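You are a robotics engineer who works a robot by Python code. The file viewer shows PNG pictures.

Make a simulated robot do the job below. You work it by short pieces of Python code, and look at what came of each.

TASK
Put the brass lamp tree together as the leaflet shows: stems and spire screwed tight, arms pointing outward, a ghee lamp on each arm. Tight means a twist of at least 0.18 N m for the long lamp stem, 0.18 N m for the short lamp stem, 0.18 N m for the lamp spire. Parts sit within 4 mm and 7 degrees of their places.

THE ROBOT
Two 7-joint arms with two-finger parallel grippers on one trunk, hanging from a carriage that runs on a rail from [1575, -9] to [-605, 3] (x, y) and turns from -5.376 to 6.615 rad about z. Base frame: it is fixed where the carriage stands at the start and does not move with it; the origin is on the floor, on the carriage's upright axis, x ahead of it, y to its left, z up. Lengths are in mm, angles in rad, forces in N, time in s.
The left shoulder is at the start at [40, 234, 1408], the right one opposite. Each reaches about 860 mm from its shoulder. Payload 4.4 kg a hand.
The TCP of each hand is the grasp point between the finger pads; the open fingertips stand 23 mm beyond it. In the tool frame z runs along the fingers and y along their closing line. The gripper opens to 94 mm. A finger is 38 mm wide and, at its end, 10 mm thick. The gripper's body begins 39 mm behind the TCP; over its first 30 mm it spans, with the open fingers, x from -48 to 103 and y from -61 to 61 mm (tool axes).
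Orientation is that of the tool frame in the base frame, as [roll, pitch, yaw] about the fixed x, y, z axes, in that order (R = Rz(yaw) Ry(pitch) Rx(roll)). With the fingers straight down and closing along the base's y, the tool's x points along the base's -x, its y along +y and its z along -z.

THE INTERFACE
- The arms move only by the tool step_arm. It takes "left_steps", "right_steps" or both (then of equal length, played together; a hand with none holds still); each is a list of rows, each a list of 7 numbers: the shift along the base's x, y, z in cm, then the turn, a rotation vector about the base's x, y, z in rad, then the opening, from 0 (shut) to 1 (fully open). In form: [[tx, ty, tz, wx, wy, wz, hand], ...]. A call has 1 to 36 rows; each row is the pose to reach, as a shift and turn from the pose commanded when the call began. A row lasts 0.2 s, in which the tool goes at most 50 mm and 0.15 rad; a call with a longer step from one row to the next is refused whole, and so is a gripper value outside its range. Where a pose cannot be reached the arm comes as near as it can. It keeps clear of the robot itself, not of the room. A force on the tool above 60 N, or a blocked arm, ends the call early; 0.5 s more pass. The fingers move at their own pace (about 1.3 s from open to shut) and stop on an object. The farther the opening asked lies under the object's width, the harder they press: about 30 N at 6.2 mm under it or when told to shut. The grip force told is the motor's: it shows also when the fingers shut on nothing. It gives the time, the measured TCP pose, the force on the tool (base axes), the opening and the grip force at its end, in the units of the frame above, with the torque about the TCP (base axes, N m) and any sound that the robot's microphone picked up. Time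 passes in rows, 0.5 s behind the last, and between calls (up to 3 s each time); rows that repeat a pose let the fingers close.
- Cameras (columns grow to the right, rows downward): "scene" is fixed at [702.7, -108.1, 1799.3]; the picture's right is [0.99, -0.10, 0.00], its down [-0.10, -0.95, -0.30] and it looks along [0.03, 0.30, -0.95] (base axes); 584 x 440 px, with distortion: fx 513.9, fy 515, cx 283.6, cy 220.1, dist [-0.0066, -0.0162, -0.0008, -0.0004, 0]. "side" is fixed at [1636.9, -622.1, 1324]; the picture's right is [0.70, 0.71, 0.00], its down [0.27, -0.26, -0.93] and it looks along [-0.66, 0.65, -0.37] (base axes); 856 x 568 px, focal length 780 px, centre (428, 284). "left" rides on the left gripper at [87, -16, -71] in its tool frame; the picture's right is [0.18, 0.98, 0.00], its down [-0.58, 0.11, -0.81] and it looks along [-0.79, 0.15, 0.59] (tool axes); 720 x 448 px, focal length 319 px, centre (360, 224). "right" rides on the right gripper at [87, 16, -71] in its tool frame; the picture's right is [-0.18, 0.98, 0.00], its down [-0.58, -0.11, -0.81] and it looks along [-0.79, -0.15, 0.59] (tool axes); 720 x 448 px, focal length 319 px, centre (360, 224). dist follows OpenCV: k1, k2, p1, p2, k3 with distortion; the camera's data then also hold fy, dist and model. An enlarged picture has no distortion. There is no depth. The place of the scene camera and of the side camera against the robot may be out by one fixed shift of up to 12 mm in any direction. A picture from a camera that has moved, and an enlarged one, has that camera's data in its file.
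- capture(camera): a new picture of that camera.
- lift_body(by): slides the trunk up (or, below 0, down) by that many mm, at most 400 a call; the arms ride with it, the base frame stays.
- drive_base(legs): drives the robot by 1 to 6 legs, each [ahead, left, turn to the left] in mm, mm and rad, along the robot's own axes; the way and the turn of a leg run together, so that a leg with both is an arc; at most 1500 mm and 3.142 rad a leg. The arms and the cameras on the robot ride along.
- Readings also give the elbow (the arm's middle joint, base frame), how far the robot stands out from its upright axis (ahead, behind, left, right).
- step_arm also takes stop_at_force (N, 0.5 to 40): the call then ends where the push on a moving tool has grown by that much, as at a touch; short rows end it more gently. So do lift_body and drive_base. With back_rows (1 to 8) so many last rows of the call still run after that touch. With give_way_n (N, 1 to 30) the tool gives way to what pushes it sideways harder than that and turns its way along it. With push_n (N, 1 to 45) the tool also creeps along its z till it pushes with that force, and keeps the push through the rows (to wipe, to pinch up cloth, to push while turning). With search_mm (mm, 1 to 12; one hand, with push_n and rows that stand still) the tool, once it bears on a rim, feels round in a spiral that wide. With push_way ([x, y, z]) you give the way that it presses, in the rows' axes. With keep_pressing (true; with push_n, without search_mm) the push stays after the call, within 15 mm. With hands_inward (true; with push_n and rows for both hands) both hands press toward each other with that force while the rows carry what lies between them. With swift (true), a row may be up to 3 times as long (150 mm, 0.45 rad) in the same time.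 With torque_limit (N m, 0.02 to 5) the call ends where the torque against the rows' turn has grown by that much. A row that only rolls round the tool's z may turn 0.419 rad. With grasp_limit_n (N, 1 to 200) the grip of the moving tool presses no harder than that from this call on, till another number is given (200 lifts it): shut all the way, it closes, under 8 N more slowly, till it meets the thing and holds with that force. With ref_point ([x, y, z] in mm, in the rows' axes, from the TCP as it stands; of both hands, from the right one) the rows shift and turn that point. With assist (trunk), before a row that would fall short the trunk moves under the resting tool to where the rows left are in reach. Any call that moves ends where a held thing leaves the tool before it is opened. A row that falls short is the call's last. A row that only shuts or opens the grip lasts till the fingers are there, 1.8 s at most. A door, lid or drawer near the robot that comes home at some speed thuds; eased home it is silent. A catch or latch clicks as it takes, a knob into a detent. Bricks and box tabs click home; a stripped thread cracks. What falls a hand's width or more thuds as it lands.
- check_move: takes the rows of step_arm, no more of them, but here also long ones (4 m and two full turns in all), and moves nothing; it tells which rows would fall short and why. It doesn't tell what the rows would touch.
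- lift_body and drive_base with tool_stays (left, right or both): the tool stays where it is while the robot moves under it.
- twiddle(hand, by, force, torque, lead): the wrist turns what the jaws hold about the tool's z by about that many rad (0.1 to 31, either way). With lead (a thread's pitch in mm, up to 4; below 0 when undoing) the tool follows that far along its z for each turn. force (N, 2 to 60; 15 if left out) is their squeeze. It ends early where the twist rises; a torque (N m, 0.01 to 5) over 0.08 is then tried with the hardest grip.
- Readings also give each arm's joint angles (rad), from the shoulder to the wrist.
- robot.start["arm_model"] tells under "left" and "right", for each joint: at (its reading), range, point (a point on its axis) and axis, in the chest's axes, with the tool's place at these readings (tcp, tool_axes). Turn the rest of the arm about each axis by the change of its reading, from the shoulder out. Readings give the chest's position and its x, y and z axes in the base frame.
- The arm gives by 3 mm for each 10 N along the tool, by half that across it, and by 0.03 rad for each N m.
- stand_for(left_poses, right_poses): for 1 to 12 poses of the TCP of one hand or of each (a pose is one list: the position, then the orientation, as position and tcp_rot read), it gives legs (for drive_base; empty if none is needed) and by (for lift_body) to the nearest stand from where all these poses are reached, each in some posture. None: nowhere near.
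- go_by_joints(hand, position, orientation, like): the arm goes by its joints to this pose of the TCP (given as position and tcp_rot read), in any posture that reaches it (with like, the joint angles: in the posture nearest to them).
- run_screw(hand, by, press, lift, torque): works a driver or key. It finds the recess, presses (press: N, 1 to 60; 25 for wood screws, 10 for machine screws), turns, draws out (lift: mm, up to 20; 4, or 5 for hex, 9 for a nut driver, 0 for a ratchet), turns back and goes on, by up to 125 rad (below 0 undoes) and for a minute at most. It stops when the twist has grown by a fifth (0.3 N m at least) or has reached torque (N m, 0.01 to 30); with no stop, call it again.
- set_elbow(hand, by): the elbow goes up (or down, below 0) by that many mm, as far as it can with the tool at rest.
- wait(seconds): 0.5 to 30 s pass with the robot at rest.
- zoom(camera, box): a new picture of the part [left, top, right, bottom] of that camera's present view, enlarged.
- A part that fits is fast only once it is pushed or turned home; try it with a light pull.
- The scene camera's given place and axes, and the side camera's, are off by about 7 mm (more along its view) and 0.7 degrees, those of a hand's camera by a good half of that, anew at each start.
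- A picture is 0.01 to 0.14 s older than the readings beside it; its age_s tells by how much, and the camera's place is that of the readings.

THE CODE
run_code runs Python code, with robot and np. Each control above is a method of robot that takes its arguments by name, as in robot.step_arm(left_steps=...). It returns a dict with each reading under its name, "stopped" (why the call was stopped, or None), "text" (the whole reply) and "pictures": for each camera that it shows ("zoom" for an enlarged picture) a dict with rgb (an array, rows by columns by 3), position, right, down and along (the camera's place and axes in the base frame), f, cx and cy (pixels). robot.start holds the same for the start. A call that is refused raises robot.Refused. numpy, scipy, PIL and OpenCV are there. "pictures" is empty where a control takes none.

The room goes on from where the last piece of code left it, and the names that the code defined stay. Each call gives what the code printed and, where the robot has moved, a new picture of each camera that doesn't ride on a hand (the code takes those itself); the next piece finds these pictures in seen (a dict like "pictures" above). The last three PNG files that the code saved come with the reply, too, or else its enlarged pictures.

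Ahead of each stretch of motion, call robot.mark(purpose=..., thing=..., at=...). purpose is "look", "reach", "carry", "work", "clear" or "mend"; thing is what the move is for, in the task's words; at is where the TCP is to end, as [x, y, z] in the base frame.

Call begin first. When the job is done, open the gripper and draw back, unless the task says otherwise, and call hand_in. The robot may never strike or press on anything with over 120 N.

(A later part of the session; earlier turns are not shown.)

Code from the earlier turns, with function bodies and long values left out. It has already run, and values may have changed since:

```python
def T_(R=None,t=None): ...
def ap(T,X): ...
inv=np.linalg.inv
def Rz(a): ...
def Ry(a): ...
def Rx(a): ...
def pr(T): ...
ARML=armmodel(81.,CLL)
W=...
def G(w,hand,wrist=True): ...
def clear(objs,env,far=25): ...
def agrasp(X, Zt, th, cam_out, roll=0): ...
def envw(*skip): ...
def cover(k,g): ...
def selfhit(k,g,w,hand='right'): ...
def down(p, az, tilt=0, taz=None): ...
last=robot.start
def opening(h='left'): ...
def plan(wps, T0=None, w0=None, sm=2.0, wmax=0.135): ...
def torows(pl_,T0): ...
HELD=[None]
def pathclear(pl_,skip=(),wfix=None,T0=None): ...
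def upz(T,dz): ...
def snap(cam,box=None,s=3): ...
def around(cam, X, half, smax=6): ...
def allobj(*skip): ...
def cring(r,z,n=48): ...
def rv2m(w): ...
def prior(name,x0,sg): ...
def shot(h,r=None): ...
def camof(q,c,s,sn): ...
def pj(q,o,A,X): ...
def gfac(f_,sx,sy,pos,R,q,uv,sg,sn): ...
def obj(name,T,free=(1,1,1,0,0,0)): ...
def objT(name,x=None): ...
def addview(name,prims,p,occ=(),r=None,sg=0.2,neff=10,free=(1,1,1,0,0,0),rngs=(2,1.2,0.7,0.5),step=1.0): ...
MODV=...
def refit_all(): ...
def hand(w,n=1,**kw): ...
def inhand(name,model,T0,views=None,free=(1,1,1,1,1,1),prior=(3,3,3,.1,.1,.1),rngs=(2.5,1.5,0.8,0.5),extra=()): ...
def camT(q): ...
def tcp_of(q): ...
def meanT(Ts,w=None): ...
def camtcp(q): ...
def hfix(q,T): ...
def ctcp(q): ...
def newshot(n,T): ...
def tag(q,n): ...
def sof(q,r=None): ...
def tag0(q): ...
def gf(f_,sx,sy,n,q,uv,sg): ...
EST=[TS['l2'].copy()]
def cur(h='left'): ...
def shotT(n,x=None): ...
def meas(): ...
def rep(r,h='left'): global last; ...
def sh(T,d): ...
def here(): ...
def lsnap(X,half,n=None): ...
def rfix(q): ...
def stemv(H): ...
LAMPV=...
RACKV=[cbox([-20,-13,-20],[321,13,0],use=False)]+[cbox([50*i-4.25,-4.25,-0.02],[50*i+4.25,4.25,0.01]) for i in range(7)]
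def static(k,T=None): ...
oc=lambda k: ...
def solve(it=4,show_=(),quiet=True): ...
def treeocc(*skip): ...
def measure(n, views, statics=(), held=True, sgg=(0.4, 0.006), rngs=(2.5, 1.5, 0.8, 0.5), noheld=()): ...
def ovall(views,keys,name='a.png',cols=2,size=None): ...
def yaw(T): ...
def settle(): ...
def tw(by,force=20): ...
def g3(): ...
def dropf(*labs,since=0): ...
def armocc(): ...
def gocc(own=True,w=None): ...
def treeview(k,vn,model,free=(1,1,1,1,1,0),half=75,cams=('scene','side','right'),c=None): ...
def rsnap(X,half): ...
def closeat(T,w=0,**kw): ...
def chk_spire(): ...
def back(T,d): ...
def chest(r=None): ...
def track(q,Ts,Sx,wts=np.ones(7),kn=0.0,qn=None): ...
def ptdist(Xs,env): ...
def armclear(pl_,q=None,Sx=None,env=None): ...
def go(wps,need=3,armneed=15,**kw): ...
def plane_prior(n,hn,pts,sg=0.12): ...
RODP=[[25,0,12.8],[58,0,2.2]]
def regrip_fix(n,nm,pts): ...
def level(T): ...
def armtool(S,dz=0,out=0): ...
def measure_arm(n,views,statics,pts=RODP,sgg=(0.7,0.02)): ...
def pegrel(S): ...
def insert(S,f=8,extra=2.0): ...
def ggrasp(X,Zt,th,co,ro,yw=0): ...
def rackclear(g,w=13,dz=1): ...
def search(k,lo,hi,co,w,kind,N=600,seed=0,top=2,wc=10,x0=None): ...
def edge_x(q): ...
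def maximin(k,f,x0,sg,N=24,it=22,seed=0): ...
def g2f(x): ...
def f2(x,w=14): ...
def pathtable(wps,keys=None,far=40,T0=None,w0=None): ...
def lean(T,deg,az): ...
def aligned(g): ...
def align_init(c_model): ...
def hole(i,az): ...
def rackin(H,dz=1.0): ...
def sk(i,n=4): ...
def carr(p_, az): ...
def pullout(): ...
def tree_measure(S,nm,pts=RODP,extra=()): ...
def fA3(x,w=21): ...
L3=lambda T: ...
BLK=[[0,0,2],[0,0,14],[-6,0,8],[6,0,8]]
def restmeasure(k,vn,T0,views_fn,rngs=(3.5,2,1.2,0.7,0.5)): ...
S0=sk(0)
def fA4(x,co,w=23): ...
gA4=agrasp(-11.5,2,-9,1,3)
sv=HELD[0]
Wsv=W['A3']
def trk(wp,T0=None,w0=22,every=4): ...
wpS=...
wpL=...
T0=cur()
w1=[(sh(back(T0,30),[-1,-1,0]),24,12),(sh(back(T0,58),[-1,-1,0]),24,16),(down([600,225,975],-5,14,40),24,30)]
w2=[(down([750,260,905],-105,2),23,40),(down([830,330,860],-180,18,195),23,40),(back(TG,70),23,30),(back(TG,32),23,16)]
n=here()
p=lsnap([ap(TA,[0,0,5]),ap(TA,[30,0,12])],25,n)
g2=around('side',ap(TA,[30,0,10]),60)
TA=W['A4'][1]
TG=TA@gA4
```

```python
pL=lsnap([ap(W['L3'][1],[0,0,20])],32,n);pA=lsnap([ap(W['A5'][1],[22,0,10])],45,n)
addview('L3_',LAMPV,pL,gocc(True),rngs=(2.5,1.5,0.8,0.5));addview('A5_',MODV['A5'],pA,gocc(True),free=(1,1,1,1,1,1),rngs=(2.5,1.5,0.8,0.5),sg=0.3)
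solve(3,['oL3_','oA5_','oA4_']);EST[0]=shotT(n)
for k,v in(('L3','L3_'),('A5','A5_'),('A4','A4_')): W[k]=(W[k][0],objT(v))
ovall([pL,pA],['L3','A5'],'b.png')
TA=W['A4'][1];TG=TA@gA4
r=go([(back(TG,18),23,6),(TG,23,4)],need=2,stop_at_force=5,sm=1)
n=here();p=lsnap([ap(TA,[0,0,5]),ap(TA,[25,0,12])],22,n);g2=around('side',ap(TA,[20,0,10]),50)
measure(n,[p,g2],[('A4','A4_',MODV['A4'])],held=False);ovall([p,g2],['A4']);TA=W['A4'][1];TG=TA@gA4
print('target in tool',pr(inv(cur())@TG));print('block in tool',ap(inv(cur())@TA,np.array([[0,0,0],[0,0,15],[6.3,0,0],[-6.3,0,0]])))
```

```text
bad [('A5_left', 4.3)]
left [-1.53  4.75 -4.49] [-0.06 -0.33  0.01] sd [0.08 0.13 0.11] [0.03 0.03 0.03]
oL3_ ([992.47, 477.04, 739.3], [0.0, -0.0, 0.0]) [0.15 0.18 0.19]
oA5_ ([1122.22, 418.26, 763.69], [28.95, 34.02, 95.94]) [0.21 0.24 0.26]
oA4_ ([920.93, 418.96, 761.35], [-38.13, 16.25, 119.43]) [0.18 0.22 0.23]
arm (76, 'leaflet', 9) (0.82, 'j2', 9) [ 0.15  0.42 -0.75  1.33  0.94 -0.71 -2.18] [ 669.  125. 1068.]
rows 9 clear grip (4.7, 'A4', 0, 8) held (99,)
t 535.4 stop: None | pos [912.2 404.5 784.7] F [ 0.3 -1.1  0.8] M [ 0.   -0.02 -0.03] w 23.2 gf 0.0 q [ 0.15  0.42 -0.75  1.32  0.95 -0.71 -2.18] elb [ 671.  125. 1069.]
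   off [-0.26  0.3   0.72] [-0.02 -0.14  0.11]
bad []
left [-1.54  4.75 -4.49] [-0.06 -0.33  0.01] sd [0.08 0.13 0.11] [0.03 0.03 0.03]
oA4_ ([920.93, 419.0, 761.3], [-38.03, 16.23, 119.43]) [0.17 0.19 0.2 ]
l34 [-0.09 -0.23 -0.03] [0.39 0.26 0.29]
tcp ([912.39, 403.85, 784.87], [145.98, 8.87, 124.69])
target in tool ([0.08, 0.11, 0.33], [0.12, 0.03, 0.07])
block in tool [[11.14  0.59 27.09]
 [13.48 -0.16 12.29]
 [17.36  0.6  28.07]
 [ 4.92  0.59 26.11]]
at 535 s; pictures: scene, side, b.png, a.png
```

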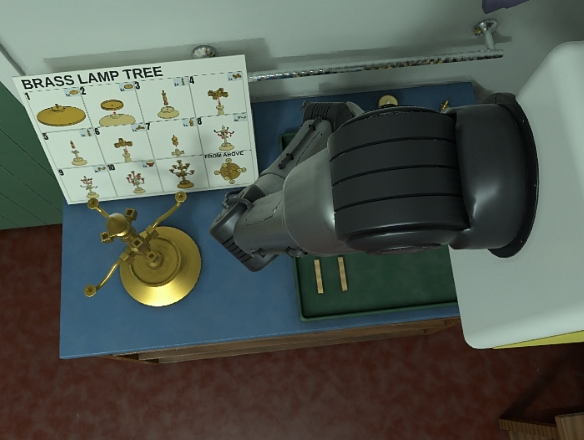

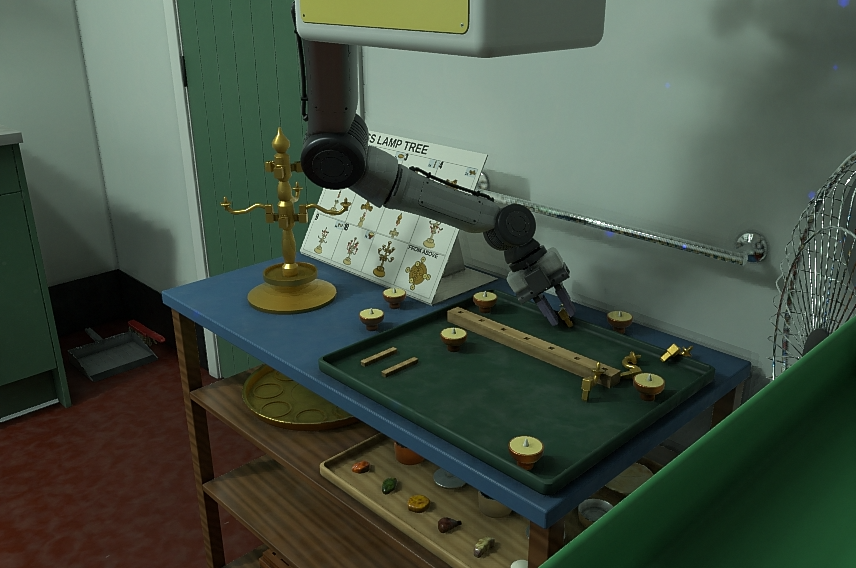

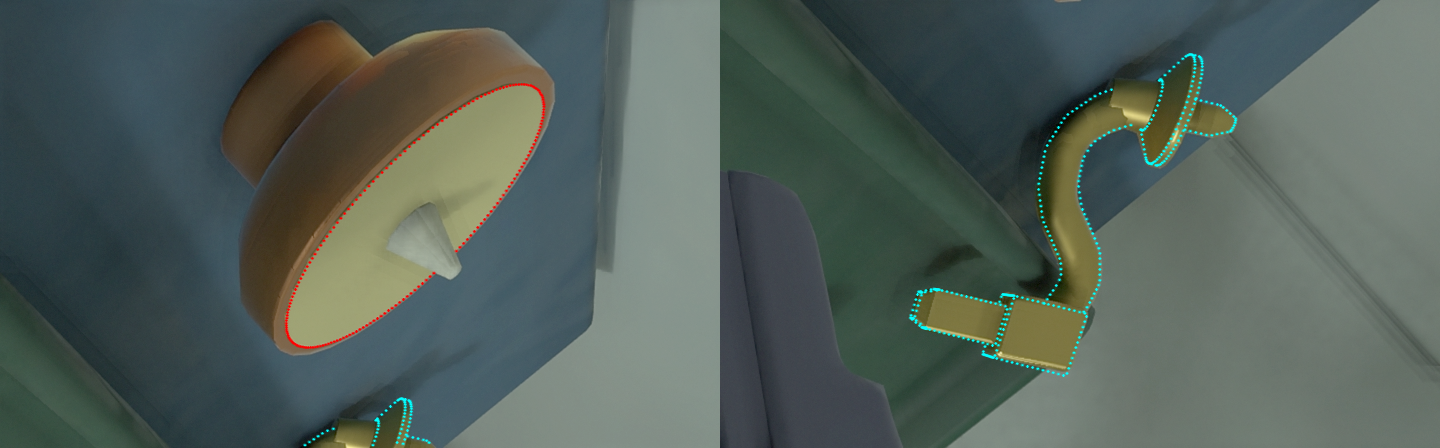

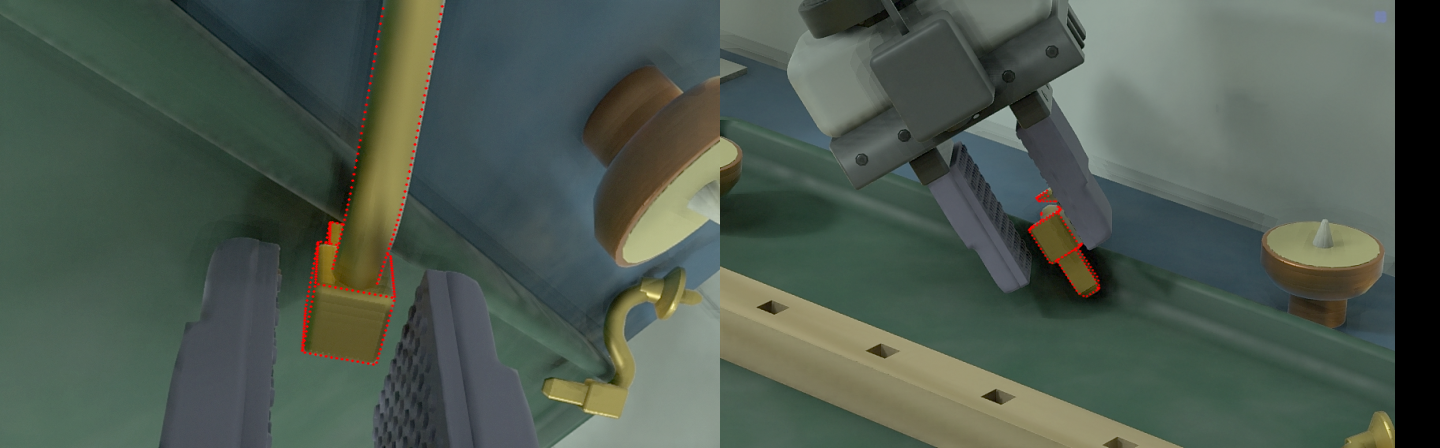

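```python
hand(0);HELD[0]=('A4',inv(cur())@W['A4'][1]);align_init([0,0,8])
n=here();p=lsnap([ap(TA,[0,0,5]),ap(TA,[25,0,12])],22,n);g2=around('side',ap(TA,[20,0,10]),50)
measure_arm(n,[p,g2],[('rack','rack_',RACKV)],pts=BLK);ovall([p,g2],['A4'])
H=hole(1,270);T0=cur()
wp=[(sh(T0,[-3,-5,14]),0,7),(sh(T0,[-8,-18,42]),0,14),(carr([880,345,825],175),0,25),(carr([800,305,815],245),0,25),(armtool(H,32),0,14),(armtool(H,21.5),0,6)]
pathtable(wp);pl=go(wp,dry=True)
```

```text
t 536.2 stop: None | pos [910.9 405.8 784.4] F [1.  0.2 0.9] M [ 0.02  0.01 -0.01] w 12.0 gf 30.4 q [ 0.15  0.42 -0.75  1.32  0.95 -0.7  -2.18] elb [ 670.  124. 1072.]
no view rack left
bad []
left [-1.54  4.74 -4.48] [-0.06 -0.33  0.01] sd [0.08 0.13 0.11] [0.03 0.03 0.03]
oA4l35 ([919.97, 418.52, 761.71], [-36.04, 16.29, 118.43]) [0.34 0.42 0.3 ]
orack_ ([780.03, 300.16, 765.57], [-0.0, 0.0, -0.38]) [0.1  0.12 0.14]
l35 [-0.11  0.05  0.24] [0.37 0.38 0.35]
tcp ([912.28, 403.9, 785.11], [145.98, 8.87, 124.69])
in hand ([11.16, -0.14, 26.38], [179.28, -9.57, 0.81])
bad []
left [-1.53  4.75 -4.49] [-0.06 -0.33  0.01] sd [0.08 0.13 0.11] [0.03 0.03 0.03]
in hand ([11.05, 0.01, 26.5], [179.72, -9.56, 0.46]) world ([920.08, 418.49, 761.77], [-35.57, 16.48, 118.73])
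29 {'rim': (0.8, 1, 0), 'table': (2.5, 7, 0), 'tray': (2.5, 1, 0), 'rack': (4.4, 1, 28), 'L4': (15.3, 0, 27)}
arm (77, 'leaflet', 0) (0.3, 'j6', 20) [-0.14 -0.02  0.11  1.61 -0.01 -1.63 -0.07] [ 802.   23. 1036.]
rows 29 clear grip (4.8, 'rim', 3, 0) held (3.9, 'rim', 1, 2)
at 536 s; pictures: scene, side, a.png
```

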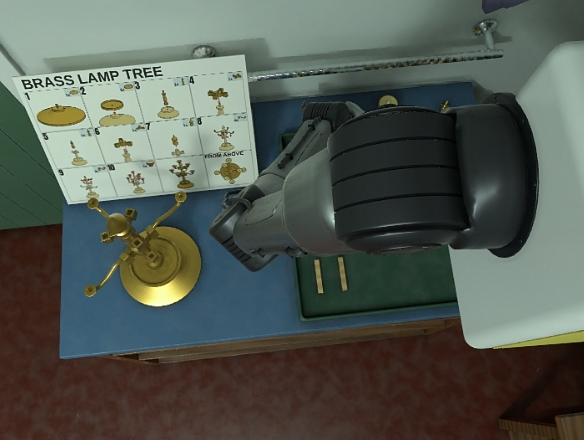

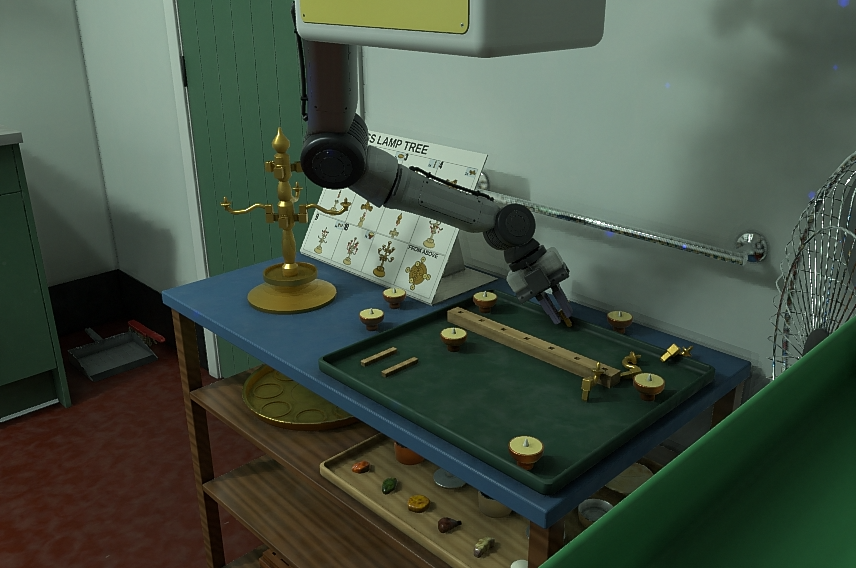

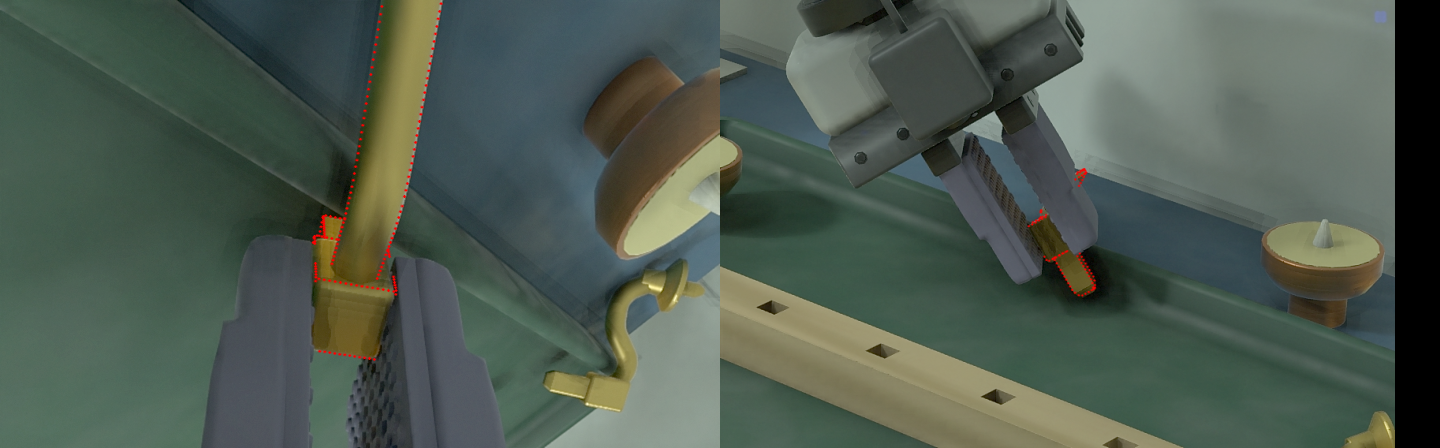

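```python
robot.mark(purpose='carry',thing='fourth long arm to the rack, to grip it anew',at=L3(armtool(H,1)))
r=go(wp);settle()
n=here();p=lsnap([ap(H,[0,0,5]),ap(H,[15,0,30])],22,n);g2=around('side',ap(H,[30,0,15]),55)
measure_arm(n,[p,g2],[('rack','rack_',RACKV)],pts=BLK);ovall([p,g2],['A4']);H=hole(1,270);pegrel(H)
```

```text
arm (77, 'leaflet', 0) (0.3, 'j6', 20) [-0.14 -0.02  0.11  1.61 -0.01 -1.63 -0.07] [ 802.   23. 1036.]
rows 29 clear grip (4.8, 'rim', 3, 0) held (3.9, 'rim', 1, 2)
t 542.4 stop: None | pos [781.1 315.7 810.6] F [ 0.3 -0.5  0.1] M [ 0.09 -0.01  0.04] w 11.9 gf 30.1 q [-0.14 -0.02  0.11  1.61 -0.01 -1.63 -0.07] elb [ 802.   20. 1037.]
   off [ 1.86  0.12 -0.36] [ 0.1   0.05 -0.21]
t 543.4 stop: None | pos [781.  315.8 810.7] F [ 0.5  0.8 -0.6] M [ 0.07  0.02 -0.03] w 11.9 gf 29.4 q [-0.14 -0.02  0.11  1.61 -0.01 -1.63 -0.07] elb [ 802.   20. 1037.]
bad []
left [-1.53  4.76 -4.49] [-0.06 -0.33  0.01] sd [0.08 0.13 0.11] [0.03 0.03 0.03]
oA4l36 ([781.21, 301.45, 785.97], [0.87, -0.12, -90.06]) [0.22 0.26 0.32]
orack_ ([780.04, 300.13, 765.6], [-0.0, 0.0, -0.37]) [0.1  0.12 0.14]
l36 [-0.06  0.47 -0.23] [0.14 0.2  0.36]
tcp ([781.01, 316.06, 810.95], [-179.83, -9.49, -90.09])
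in hand ([10.29, -0.15, 27.05], [-179.29, -9.36, -0.01])
bad []
left [-1.52  4.76 -4.49] [-0.06 -0.33  0.01] sd [0.08 0.13 0.11] [0.03 0.03 0.03]
in hand ([10.24, -0.07, 27.1], [-179.55, -9.36, 0.0]) world ([781.14, 301.49, 785.94], [0.61, -0.13, -90.07])
peg tip in socket frame [-1.32  1.27  3.34] angles [0.61, -0.13, 0.31]
at 543 s; pictures: scene, side, a.png
```

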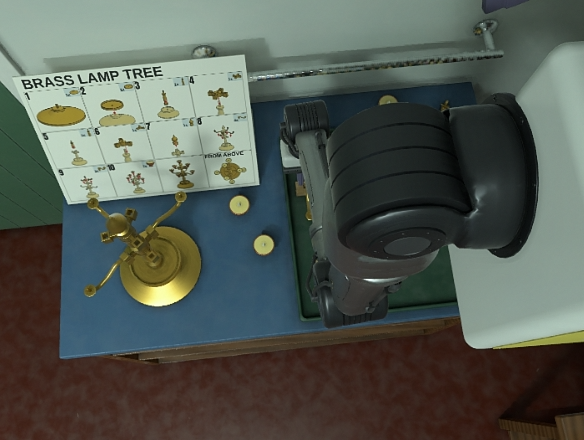

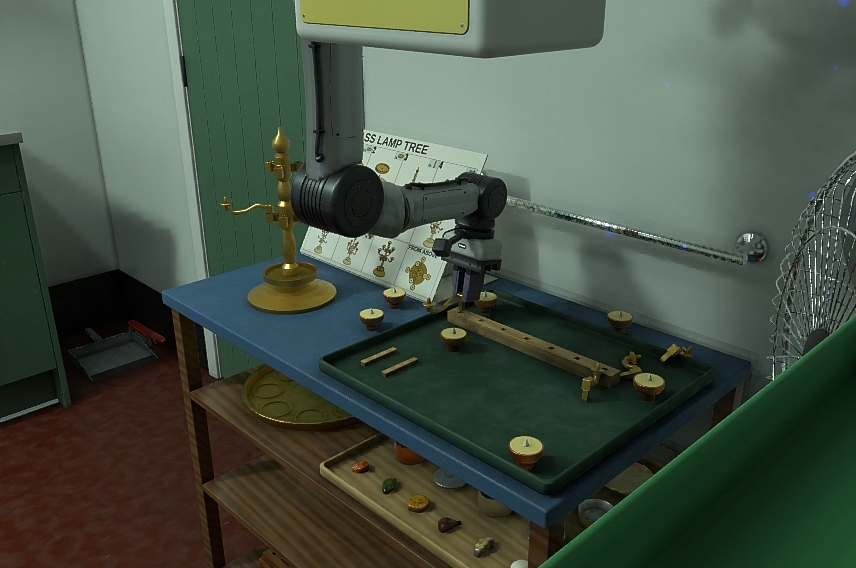

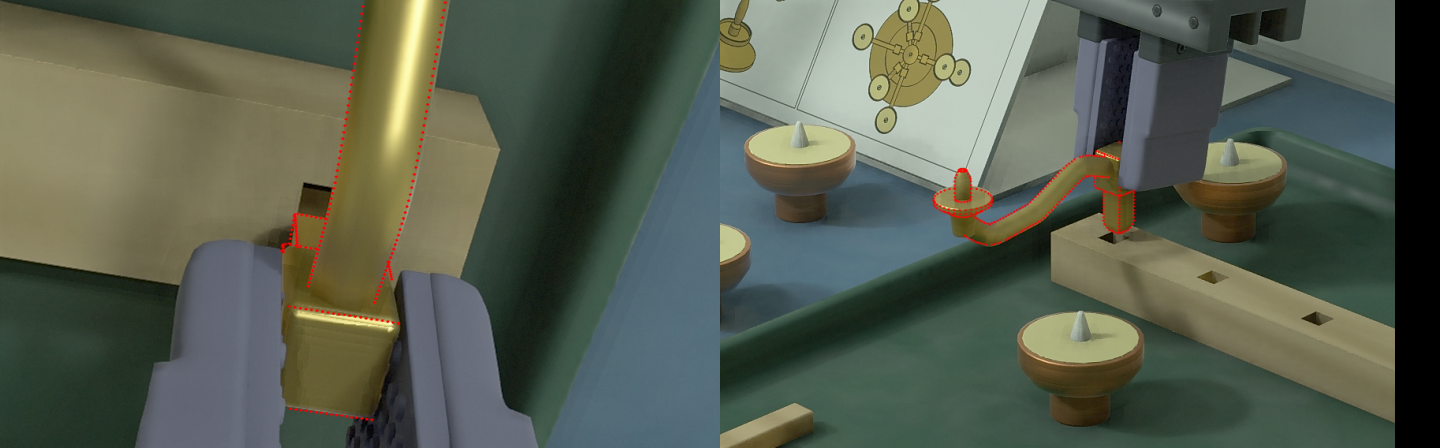

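```python
r=rackin(H)
D=inv(H)@W['A4'][1]
if not r['stopped'] and D[2,3]<2.5:
    robot.mark(purpose='reach',thing='rod of the fourth long arm',at=L3(H@agrasp(40.5,-3.5,19,1)))
    hand(24);HELD[0]=None
    n,vs=restmeasure('A4','A4r',H@T_(Ry(0.03),[0,0,0.7]),lambda n:[lsnap([ap(H,[0,0,5]),ap(H,[15,0,15])],22,n),around('side',ap(H,[35,0,15]),55)])
    TA=W['A4'][1];print('in hole',pr(inv(H)@TA))
    S3=sk(3);env=envw('A4')
    for X,Zt,th in[(40.5,-3.5,19),(40,-3.5,20),(39.5,-3,21),(40,-2.5,20),(40,-2,20)]:
        g=agrasp(X,Zt,th,1);print(X,Zt,th,[clear([(G(w,'left'),upz(S3@g,dz))],env,far=30) for w,dz in((8,0),(24,0),(8,22))],selfhit(4,g,8,'left'),cover(4,g))
```

```text
finger to rack (2.7, 'rack', 3)
arm (124, 'leaflet', 9) (0.38, 'j6', 0) [-0.14 -0.01  0.1   1.54 -0.02 -1.57 -0.07] [ 801.   26. 1036.]
rows 9 clear grip (99,) held (99,)
t 545.5 stop: None | pos [781.2 313.4 792.2] F [ 0.4  0.5 -0.8] M [ 0.05 -0.01  0.01] w 11.9 gf 30.2 q [-0.13 -0.02  0.1   1.54 -0.02 -1.57 -0.07] elb [ 801.   24. 1034.]
   off [ 0.74 -0.93  0.76] [-0.02 -0.15  0.24]
peg tip in socket frame [  0.28   0.28 -15.77] angles [0.05, -0.01, 0.07]
t 546.4 stop: None | pos [781.2 313.5 792. ] F [ 0.6 -0.2  0.8] M [-0.01  0.    0.  ] w 24.2 gf 0.0 q [-0.13 -0.02  0.1   1.54 -0.02 -1.57 -0.07] elb [ 801.   24. 1034.]
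bad []
left [-1.52  4.77 -4.49] [-0.06 -0.33  0.01] sd [0.08 0.13 0.11] [0.03 0.03 0.03]
oA4r ([780.42, 299.94, 766.59], [1.87, 1.8, -89.76]) [0.47 0.54 0.43]
l37 [0.09 0.13 0.09] [0.39 0.36 0.42]
tcp ([780.58, 314.49, 791.99], [179.6, -9.36, -90.24])
in hole ([0.19, 0.38, 0.99], [1.87, 1.8, 0.61])
40.5 -3.5 19 [(8.4, 'hub3', 8), (8.4, 'hub3', 8), (9.5, 'hub3', 8)] 2.0 (35, 9.5, 0.0)
40 -3.5 20 [(9.0, 'hub3', 8), (9.0, 'hub3', 8), (10.3, 'hub3', 8)] 2.0 (35, 9.7, 0.0)
39.5 -3 21 [(9.4, 'hub3', 8), (9.4, 'hub3', 8), (11.6, 'hub3', 8)] 2.0 (36, 9.4, 0.0)
40 -2.5 20 [(8.6, 'hub3', 8), (8.6, 'hub3', 8), (11.3, 'hub3', 8)] 2.2 (36, 8.8, 0.0)
40 -2 20 [(8.5, 'hub3', 8), (8.5, 'hub3', 8), (11.8, 'hub3', 8)] 2.4 (36, 8.3, 0.0)
at 546 s; pictures: scene, side, a.png
```

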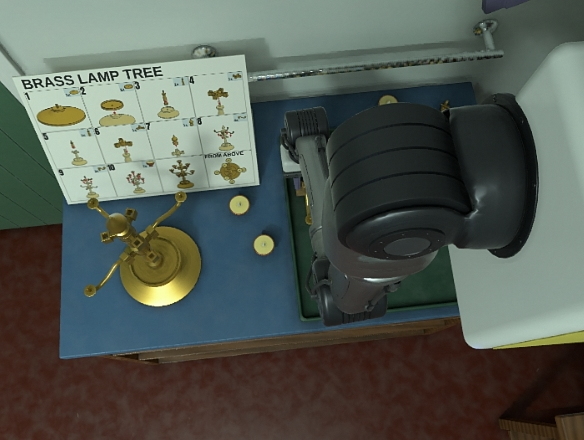

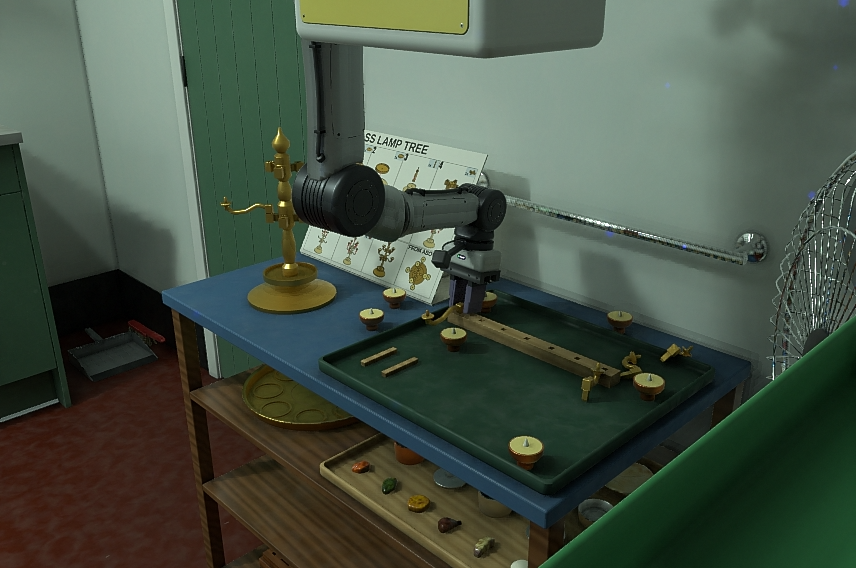

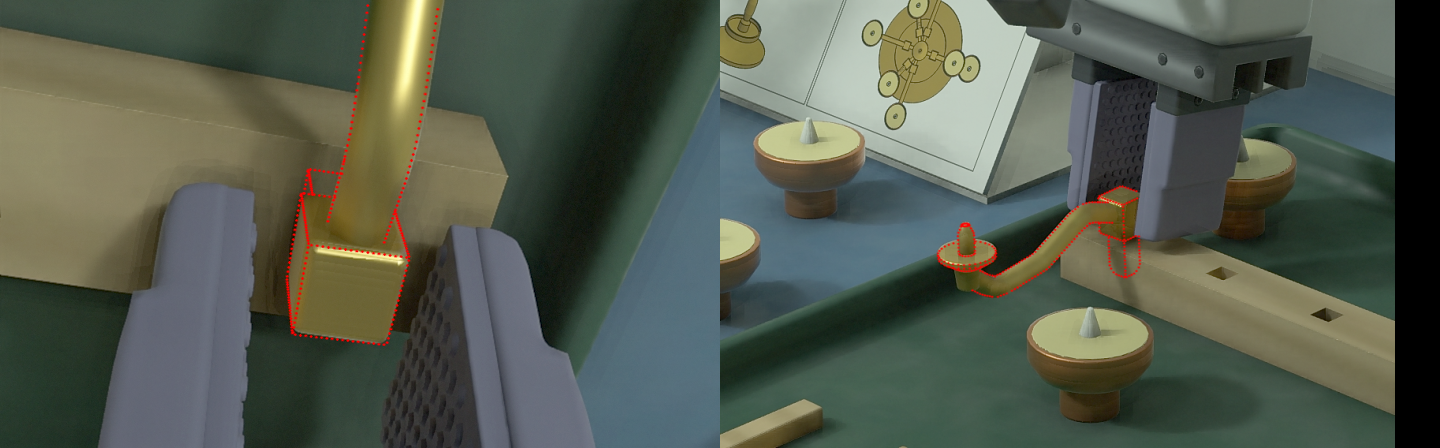

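```python
TAl=H@T_(Rz(0.007)@Ry(0.03)@Rx(0.015),[0.2,0.3,0.9]);gR=agrasp(39.2,-3.0,19.5,1)
wp=[(TAl@agrasp(5,7,0,1),24,12),(TAl@agrasp(29,3,14,1),24,12),(TAl@gR,24,6)]
pathtable(wp)
r=go(wp,need=1.5,sm=1.5)
n=here();p=lsnap([ap(TA,[40,0,5]),ap(TA,[75,0,20])],25,n);g2=around('side',ap(TA,[35,0,15]),55)
measure(n,[p,g2],[('A4','A4r',MODV['A4']),('rack','rack_',RACKV)],held=False);ovall([p,g2],['A4']);TA=W['A4'][1]
d=inv(cur())@TA@gR;print('target in tool',pr(d),ap(inv(cur())@TA,np.array(RODP)),selfhit(4,inv(TA)@cur(),8,'left'))
```

```text
10 {'rack': (3.0, 3, 0), 'A4': (5.2, 0, 0), 'tray': (9.7, 0, 9), 'rim': (13.2, 1, 9), 'table': (15.7, 0, 9), 'L4': (15.9, 0, 0), 'L5': (17.0, 4, 9)}
arm (130, 'leaflet', 0) (0.36, 'j2', 9) [-0.49 -0.04  0.12  1.75  0.08 -0.89 -0.12] [ 807. -104. 1066.]
rows 9 clear grip (2.8, 'rack', 3, 0) held (99,)
t 548.7 stop: None | pos [779. 253. 784.] F [ 0.8 -0.1  0.1] M [-0.01 -0.01  0.02] w 24.2 gf 0.0 q [-0.49 -0.04  0.12  1.74  0.09 -0.89 -0.12] elb [ 805. -104. 1066.]
   off [-1.19  0.67  0.13] [-0.11 -0.05 -0.03]
bad []
left [-1.52  4.75 -4.49] [-0.05 -0.33  0.02] sd [0.08 0.13 0.11] [0.03 0.03 0.03]
oA4r ([780.48, 299.89, 766.66], [1.62, 1.83, -89.82]) [0.24 0.31 0.25]
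orack_ ([780.09, 300.12, 765.63], [-0.0, 0.0, -0.37]) [0.1  0.12 0.14]
l38 [-1.09 -0.04 -0.59] [0.15 0.37 0.18]
tcp ([778.63, 252.68, 783.22], [-179.07, 21.19, -89.65])
target in tool ([0.01, -1.47, -0.63], [0.65, -0.13, -0.38]) [[-18.68  -1.5   12.17]
 [ 15.96  -1.71  11.23]] 2.9
at 549 s; pictures: scene, side, a.png
```

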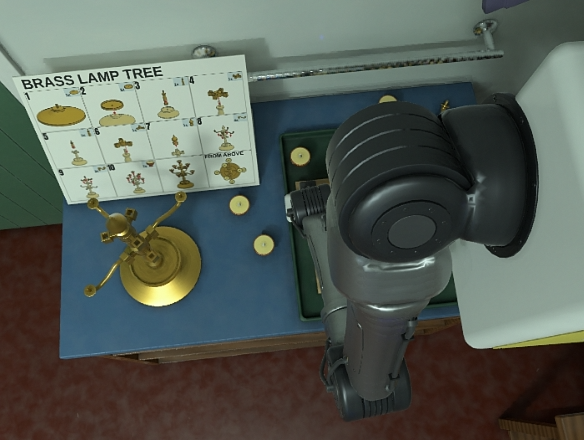

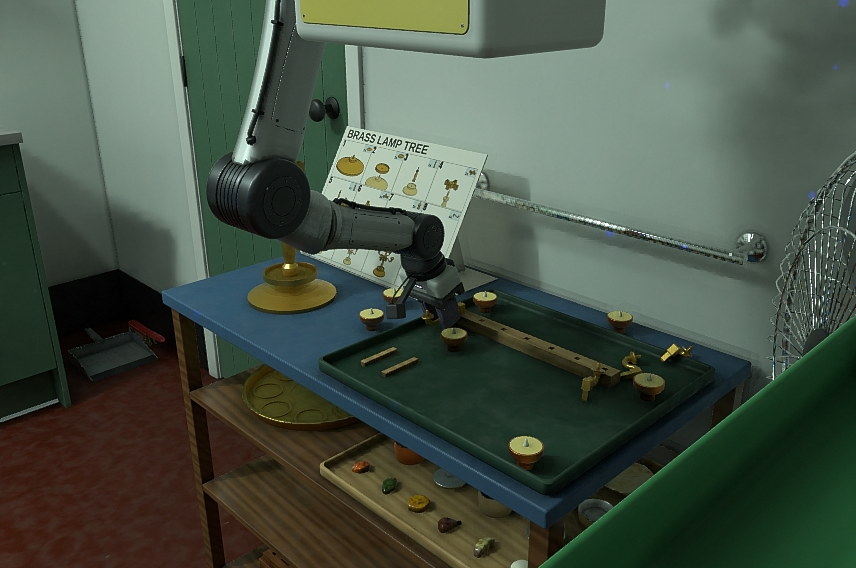

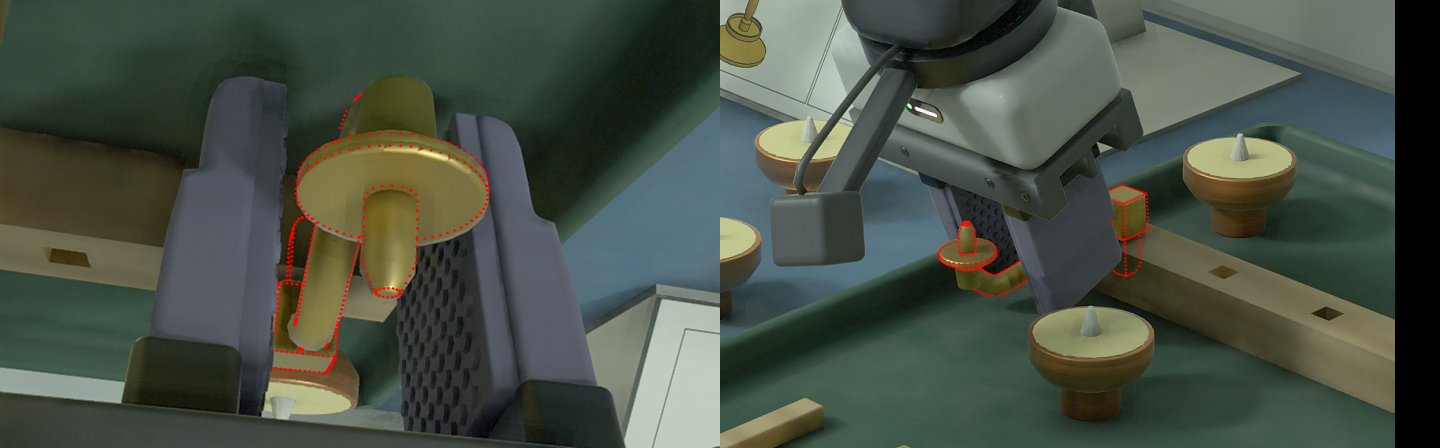

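```python
closeat(cur()@T_(None,[0,-1.6,0]));HELD[0]=('A4',inv(cur())@W['A4'][1]);align_init([42,0,7])
n=here();p=lsnap([ap(TA,[40,0,5]),ap(TA,[75,0,20])],25,n);g2=around('side',ap(TA,[35,0,15]),55)
measure_arm(n,[p,g2],[('rack','rack_',RACKV)]);ovall([p,g2],['A4'])
S3=sk(3)
wp=[(upz(cur(),24),0,6),(upz(cur(),50),0,16),(carr([680,205,880],290),0,35),(carr([560,110,935],310),0,35),(armtool(S3,28,22),0,18),(armtool(S3,24,4),0,8),(armtool(S3,21.5,0),0,4)]
pathtable(wp);pl=go(wp,dry=True)
```

```text
t 549.5 stop: None | pos [779.8 253.2 782. ] F [0.1 0.  0.6] M [-0.02  0.02 -0.01] w 7.1 gf 30.2 q [-0.48 -0.04  0.12  1.74  0.08 -0.89 -0.12] elb [ 807. -100. 1067.]
bad []
left [-1.52  4.74 -4.49] [-0.05 -0.34  0.02] sd [0.08 0.13 0.11] [0.03 0.03 0.03]
oA4l39 ([780.23, 299.75, 766.6], [0.84, 1.41, -89.18]) [0.38 0.37 0.32]
orack_ ([780.08, 300.11, 765.62], [-0.0, 0.0, -0.37]) [0.09 0.12 0.14]
l39 [0.22 0.18 0.15] [0.15 0.33 0.18]
tcp ([780.45, 252.85, 783.4], [-179.05, 21.21, -89.63])
in hand ([-37.65, 0.46, 32.62], [179.66, 19.79, -0.82])
bad []
left [-1.52  4.74 -4.49] [-0.05 -0.33  0.02] sd [0.08 0.13 0.11] [0.03 0.03 0.03]
in hand ([-37.75, 0.43, 32.64], [178.97, 19.76, -0.49]) world ([780.25, 299.8, 766.64], [0.03, 1.45, -89.49])
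24 {'rack': (-10.1, 1, 0), 'hub4': (4.6, 1, 23), 'tray': (5.6, 1, 0), 'hub3': (9.1, 8, 23), 'short': (11.0, 0, 23), 'table': (11.6, 1, 0), 'A2': (18.9, 0, 23), 'A3': (18.9, 0, 23), 'rim': (21.4, 1, 0), 'long': (22.6, 1, 23), 'L5': (24.7, 4, 0)}
arm (161, 'hub3', 23) (0.24, 'j1', 15) [-0.8   0.11  0.78  2.11  0.54 -1.2   0.22] [ 727. -202. 1138.]
rows 24 clear grip (8.5, 'rack', 0, 1) held (-7.7, 'rack', 1, 2)
at 550 s; pictures: scene, side, a.png
```

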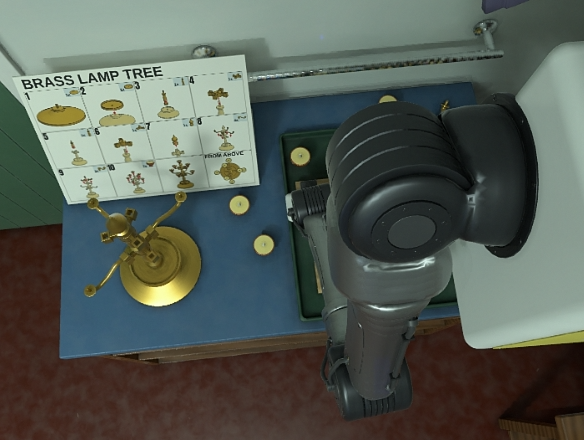

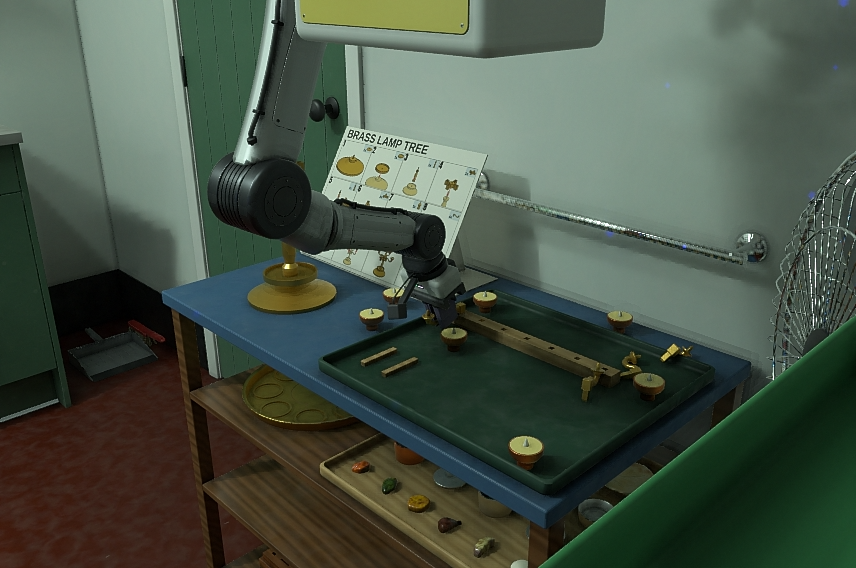

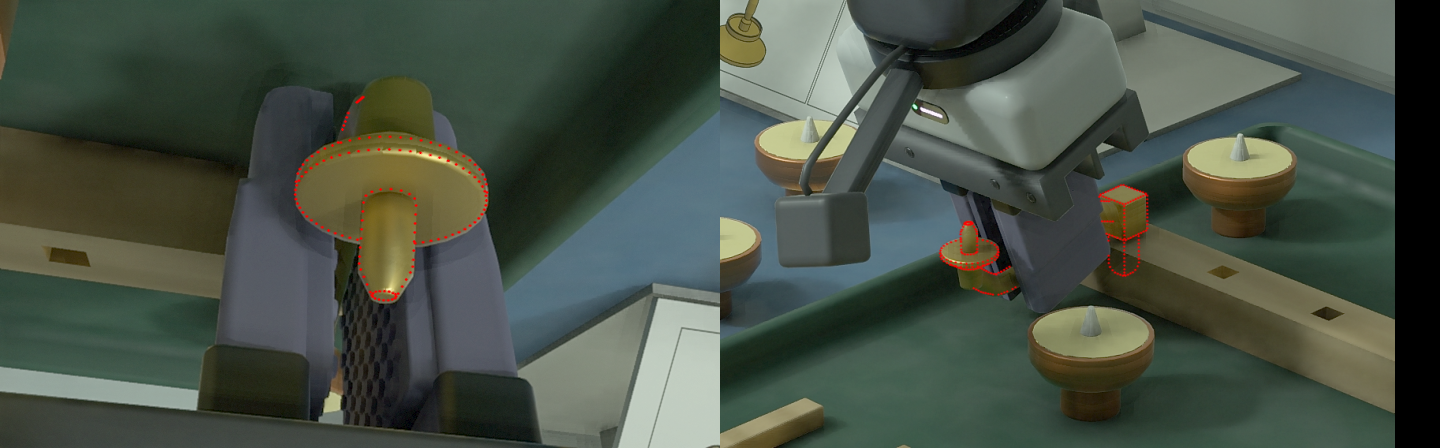

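```python
robot.mark(purpose='carry',thing='fourth long arm into the four-socket hub',at=L3(armtool(S3,0)))
pullout()
wp=[(upz(cur(),26),0,16),(carr([680,205,880],290),0,35),(carr([560,110,935],310),0,35),(armtool(S3,28,22),0,18),(armtool(S3,24,4),0,8),(armtool(S3,21.5,0),0,4)]
r=go(wp);settle()
p,g2,g4=tree_measure(S3,'A4');S3=sk(3);pegrel(S3)
```

```text
arm (161, 'rack', 0) (0.35, 'j2', 5) [-0.51 -0.05  0.12  1.83  0.08 -0.95 -0.12] [ 807. -111. 1069.]
rows 5 clear grip (99,) held (99,)
t 551.0 stop: None | pos [779.9 252.2 803.7] F [ 0.  -0.1 -1.1] M [-0.02 -0.02 -0.04] w 7.1 gf 30.1 q [-0.51 -0.05  0.12  1.82  0.08 -0.95 -0.11] elb [ 808. -113. 1066.]
   off [ 0.45 -0.54 -1.5 ] [-0.23 -0.08 -0.11]
arm (161, 'hub3', 19) (0.24, 'j1', 10) [-0.8   0.11  0.78  2.11  0.54 -1.2   0.23] [ 727. -202. 1138.]
rows 20 clear grip (9.1, 'hub3', 8, 19) held (4.6, 'hub4', 1, 19)
t 555.3 stop: None | pos [509.9 110.1 949.9] F [ 0.6 -0.5 -0.3] M [-0.03 -0.02  0.01] w 7.1 gf 30.3 q [-0.8   0.1   0.79  2.12  0.54 -1.2   0.22] elb [ 729. -200. 1135.]
   off [-0.19 -0.22  0.99] [ 0.17 -0.06  0.18]
t 556.3 stop: None | pos [510.  110.3 950.1] F [ 0.2 -0.2 -0.1] M [-0.06  0.01 -0.05] w 7.1 gf 30.0 q [-0.8   0.1   0.79  2.12  0.54 -1.2   0.22] elb [ 729. -200. 1135.]
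bad [('A4l40side', 5.4), ('A4l40right', 3.5), ('hub4Vside', 3.5), ('hub4Vright', 3.7)]
left [-1.52  4.75 -4.49] [-0.06 -0.34  0.02] sd [0.08 0.12 0.11] [0.03 0.03 0.02]
oA4l40 ([480.26, 143.84, 931.02], [0.94, -0.27, -46.88]) [0.33 0.24 0.4 ]
ohub4V ([458.28, 166.9, 891.63], [0.23, -0.08, 43.09]) [0.13 0.13 0.15]
l40 [ 0.15 -0.32 -0.71] [0.25 0.27 0.22]
tcp ([511.13, 109.66, 948.99], [-178.94, 19.82, -46.88])
in hand ([-37.24, -0.22, 32.53], [179.81, 20.09, -0.39])
bad []
left [-1.5   4.75 -4.49] [-0.05 -0.34  0.02] sd [0.08 0.12 0.11] [0.03 0.03 0.02]
in hand ([-37.34, 0.32, 32.9], [179.11, 20.19, -0.43]) world ([479.77, 143.65, 930.73], [0.25, -0.38, -46.83])
peg tip in socket frame [ 0.78 -0.12  4.08] angles [0.25, -0.38, 0.09]
at 556 s; pictures: scene, side, a.png
```

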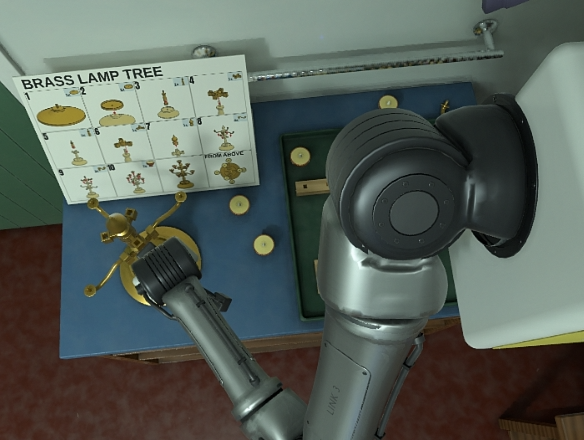

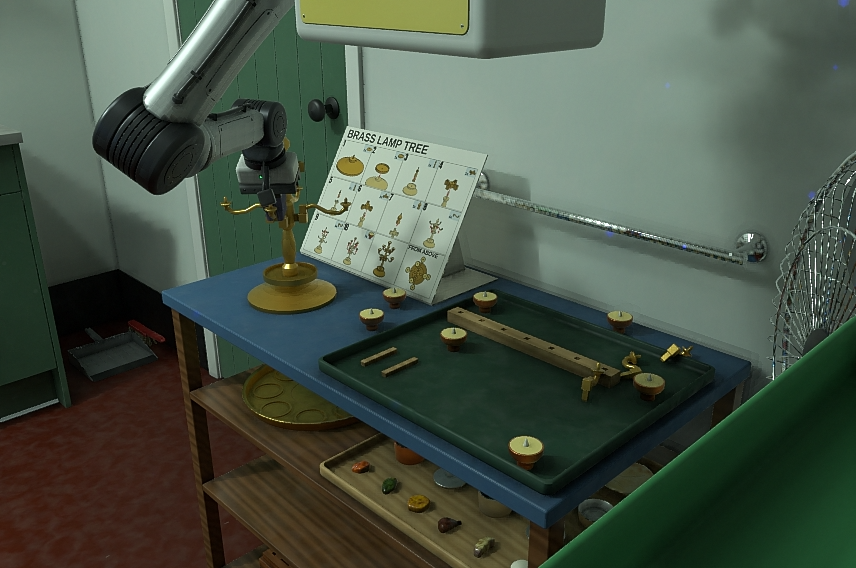

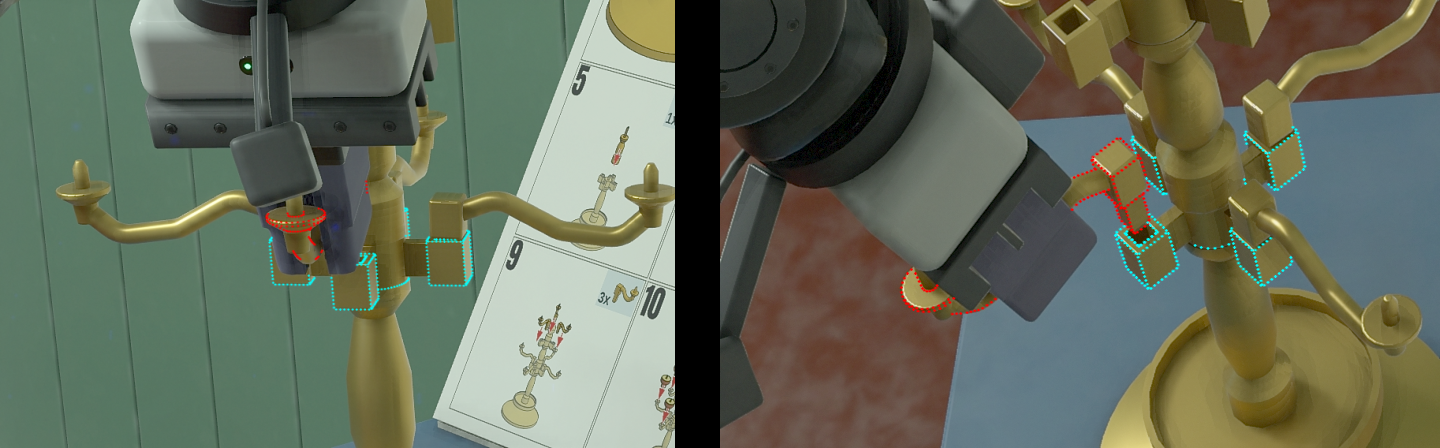

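```python
r=insert(S3)
g4=rsnap(ap(S3,[10,0,10]),40);g2=around('side',ap(S3,[10,0,10]),40)
ovall([g2,g4],['A4','hub4'])
```

```text
arm (151, 'hub3', 13) (0.36, 'j1', 0) [-0.77  0.09  0.76  2.05  0.5  -1.15  0.2 ] [ 733. -197. 1129.]
rows 13 clear grip (99,) held (99,)
t 559.1 stop: None | pos [510.7 110.2 927.8] F [ 0.4 -1.1  2.7] M [ 0.08  0.02 -0.01] w 7.1 gf 30.0 q [-0.78  0.09  0.76  2.06  0.5  -1.15  0.2 ] elb [ 731. -196. 1130.]
   off [0.93 0.39 2.11] [0.06 0.07 0.14]
peg tip in socket frame [  0.09   0.25 -18.34] angles [-0.0, 0.03, 0.04]
at 559 s; pictures: scene, side, a.png
```

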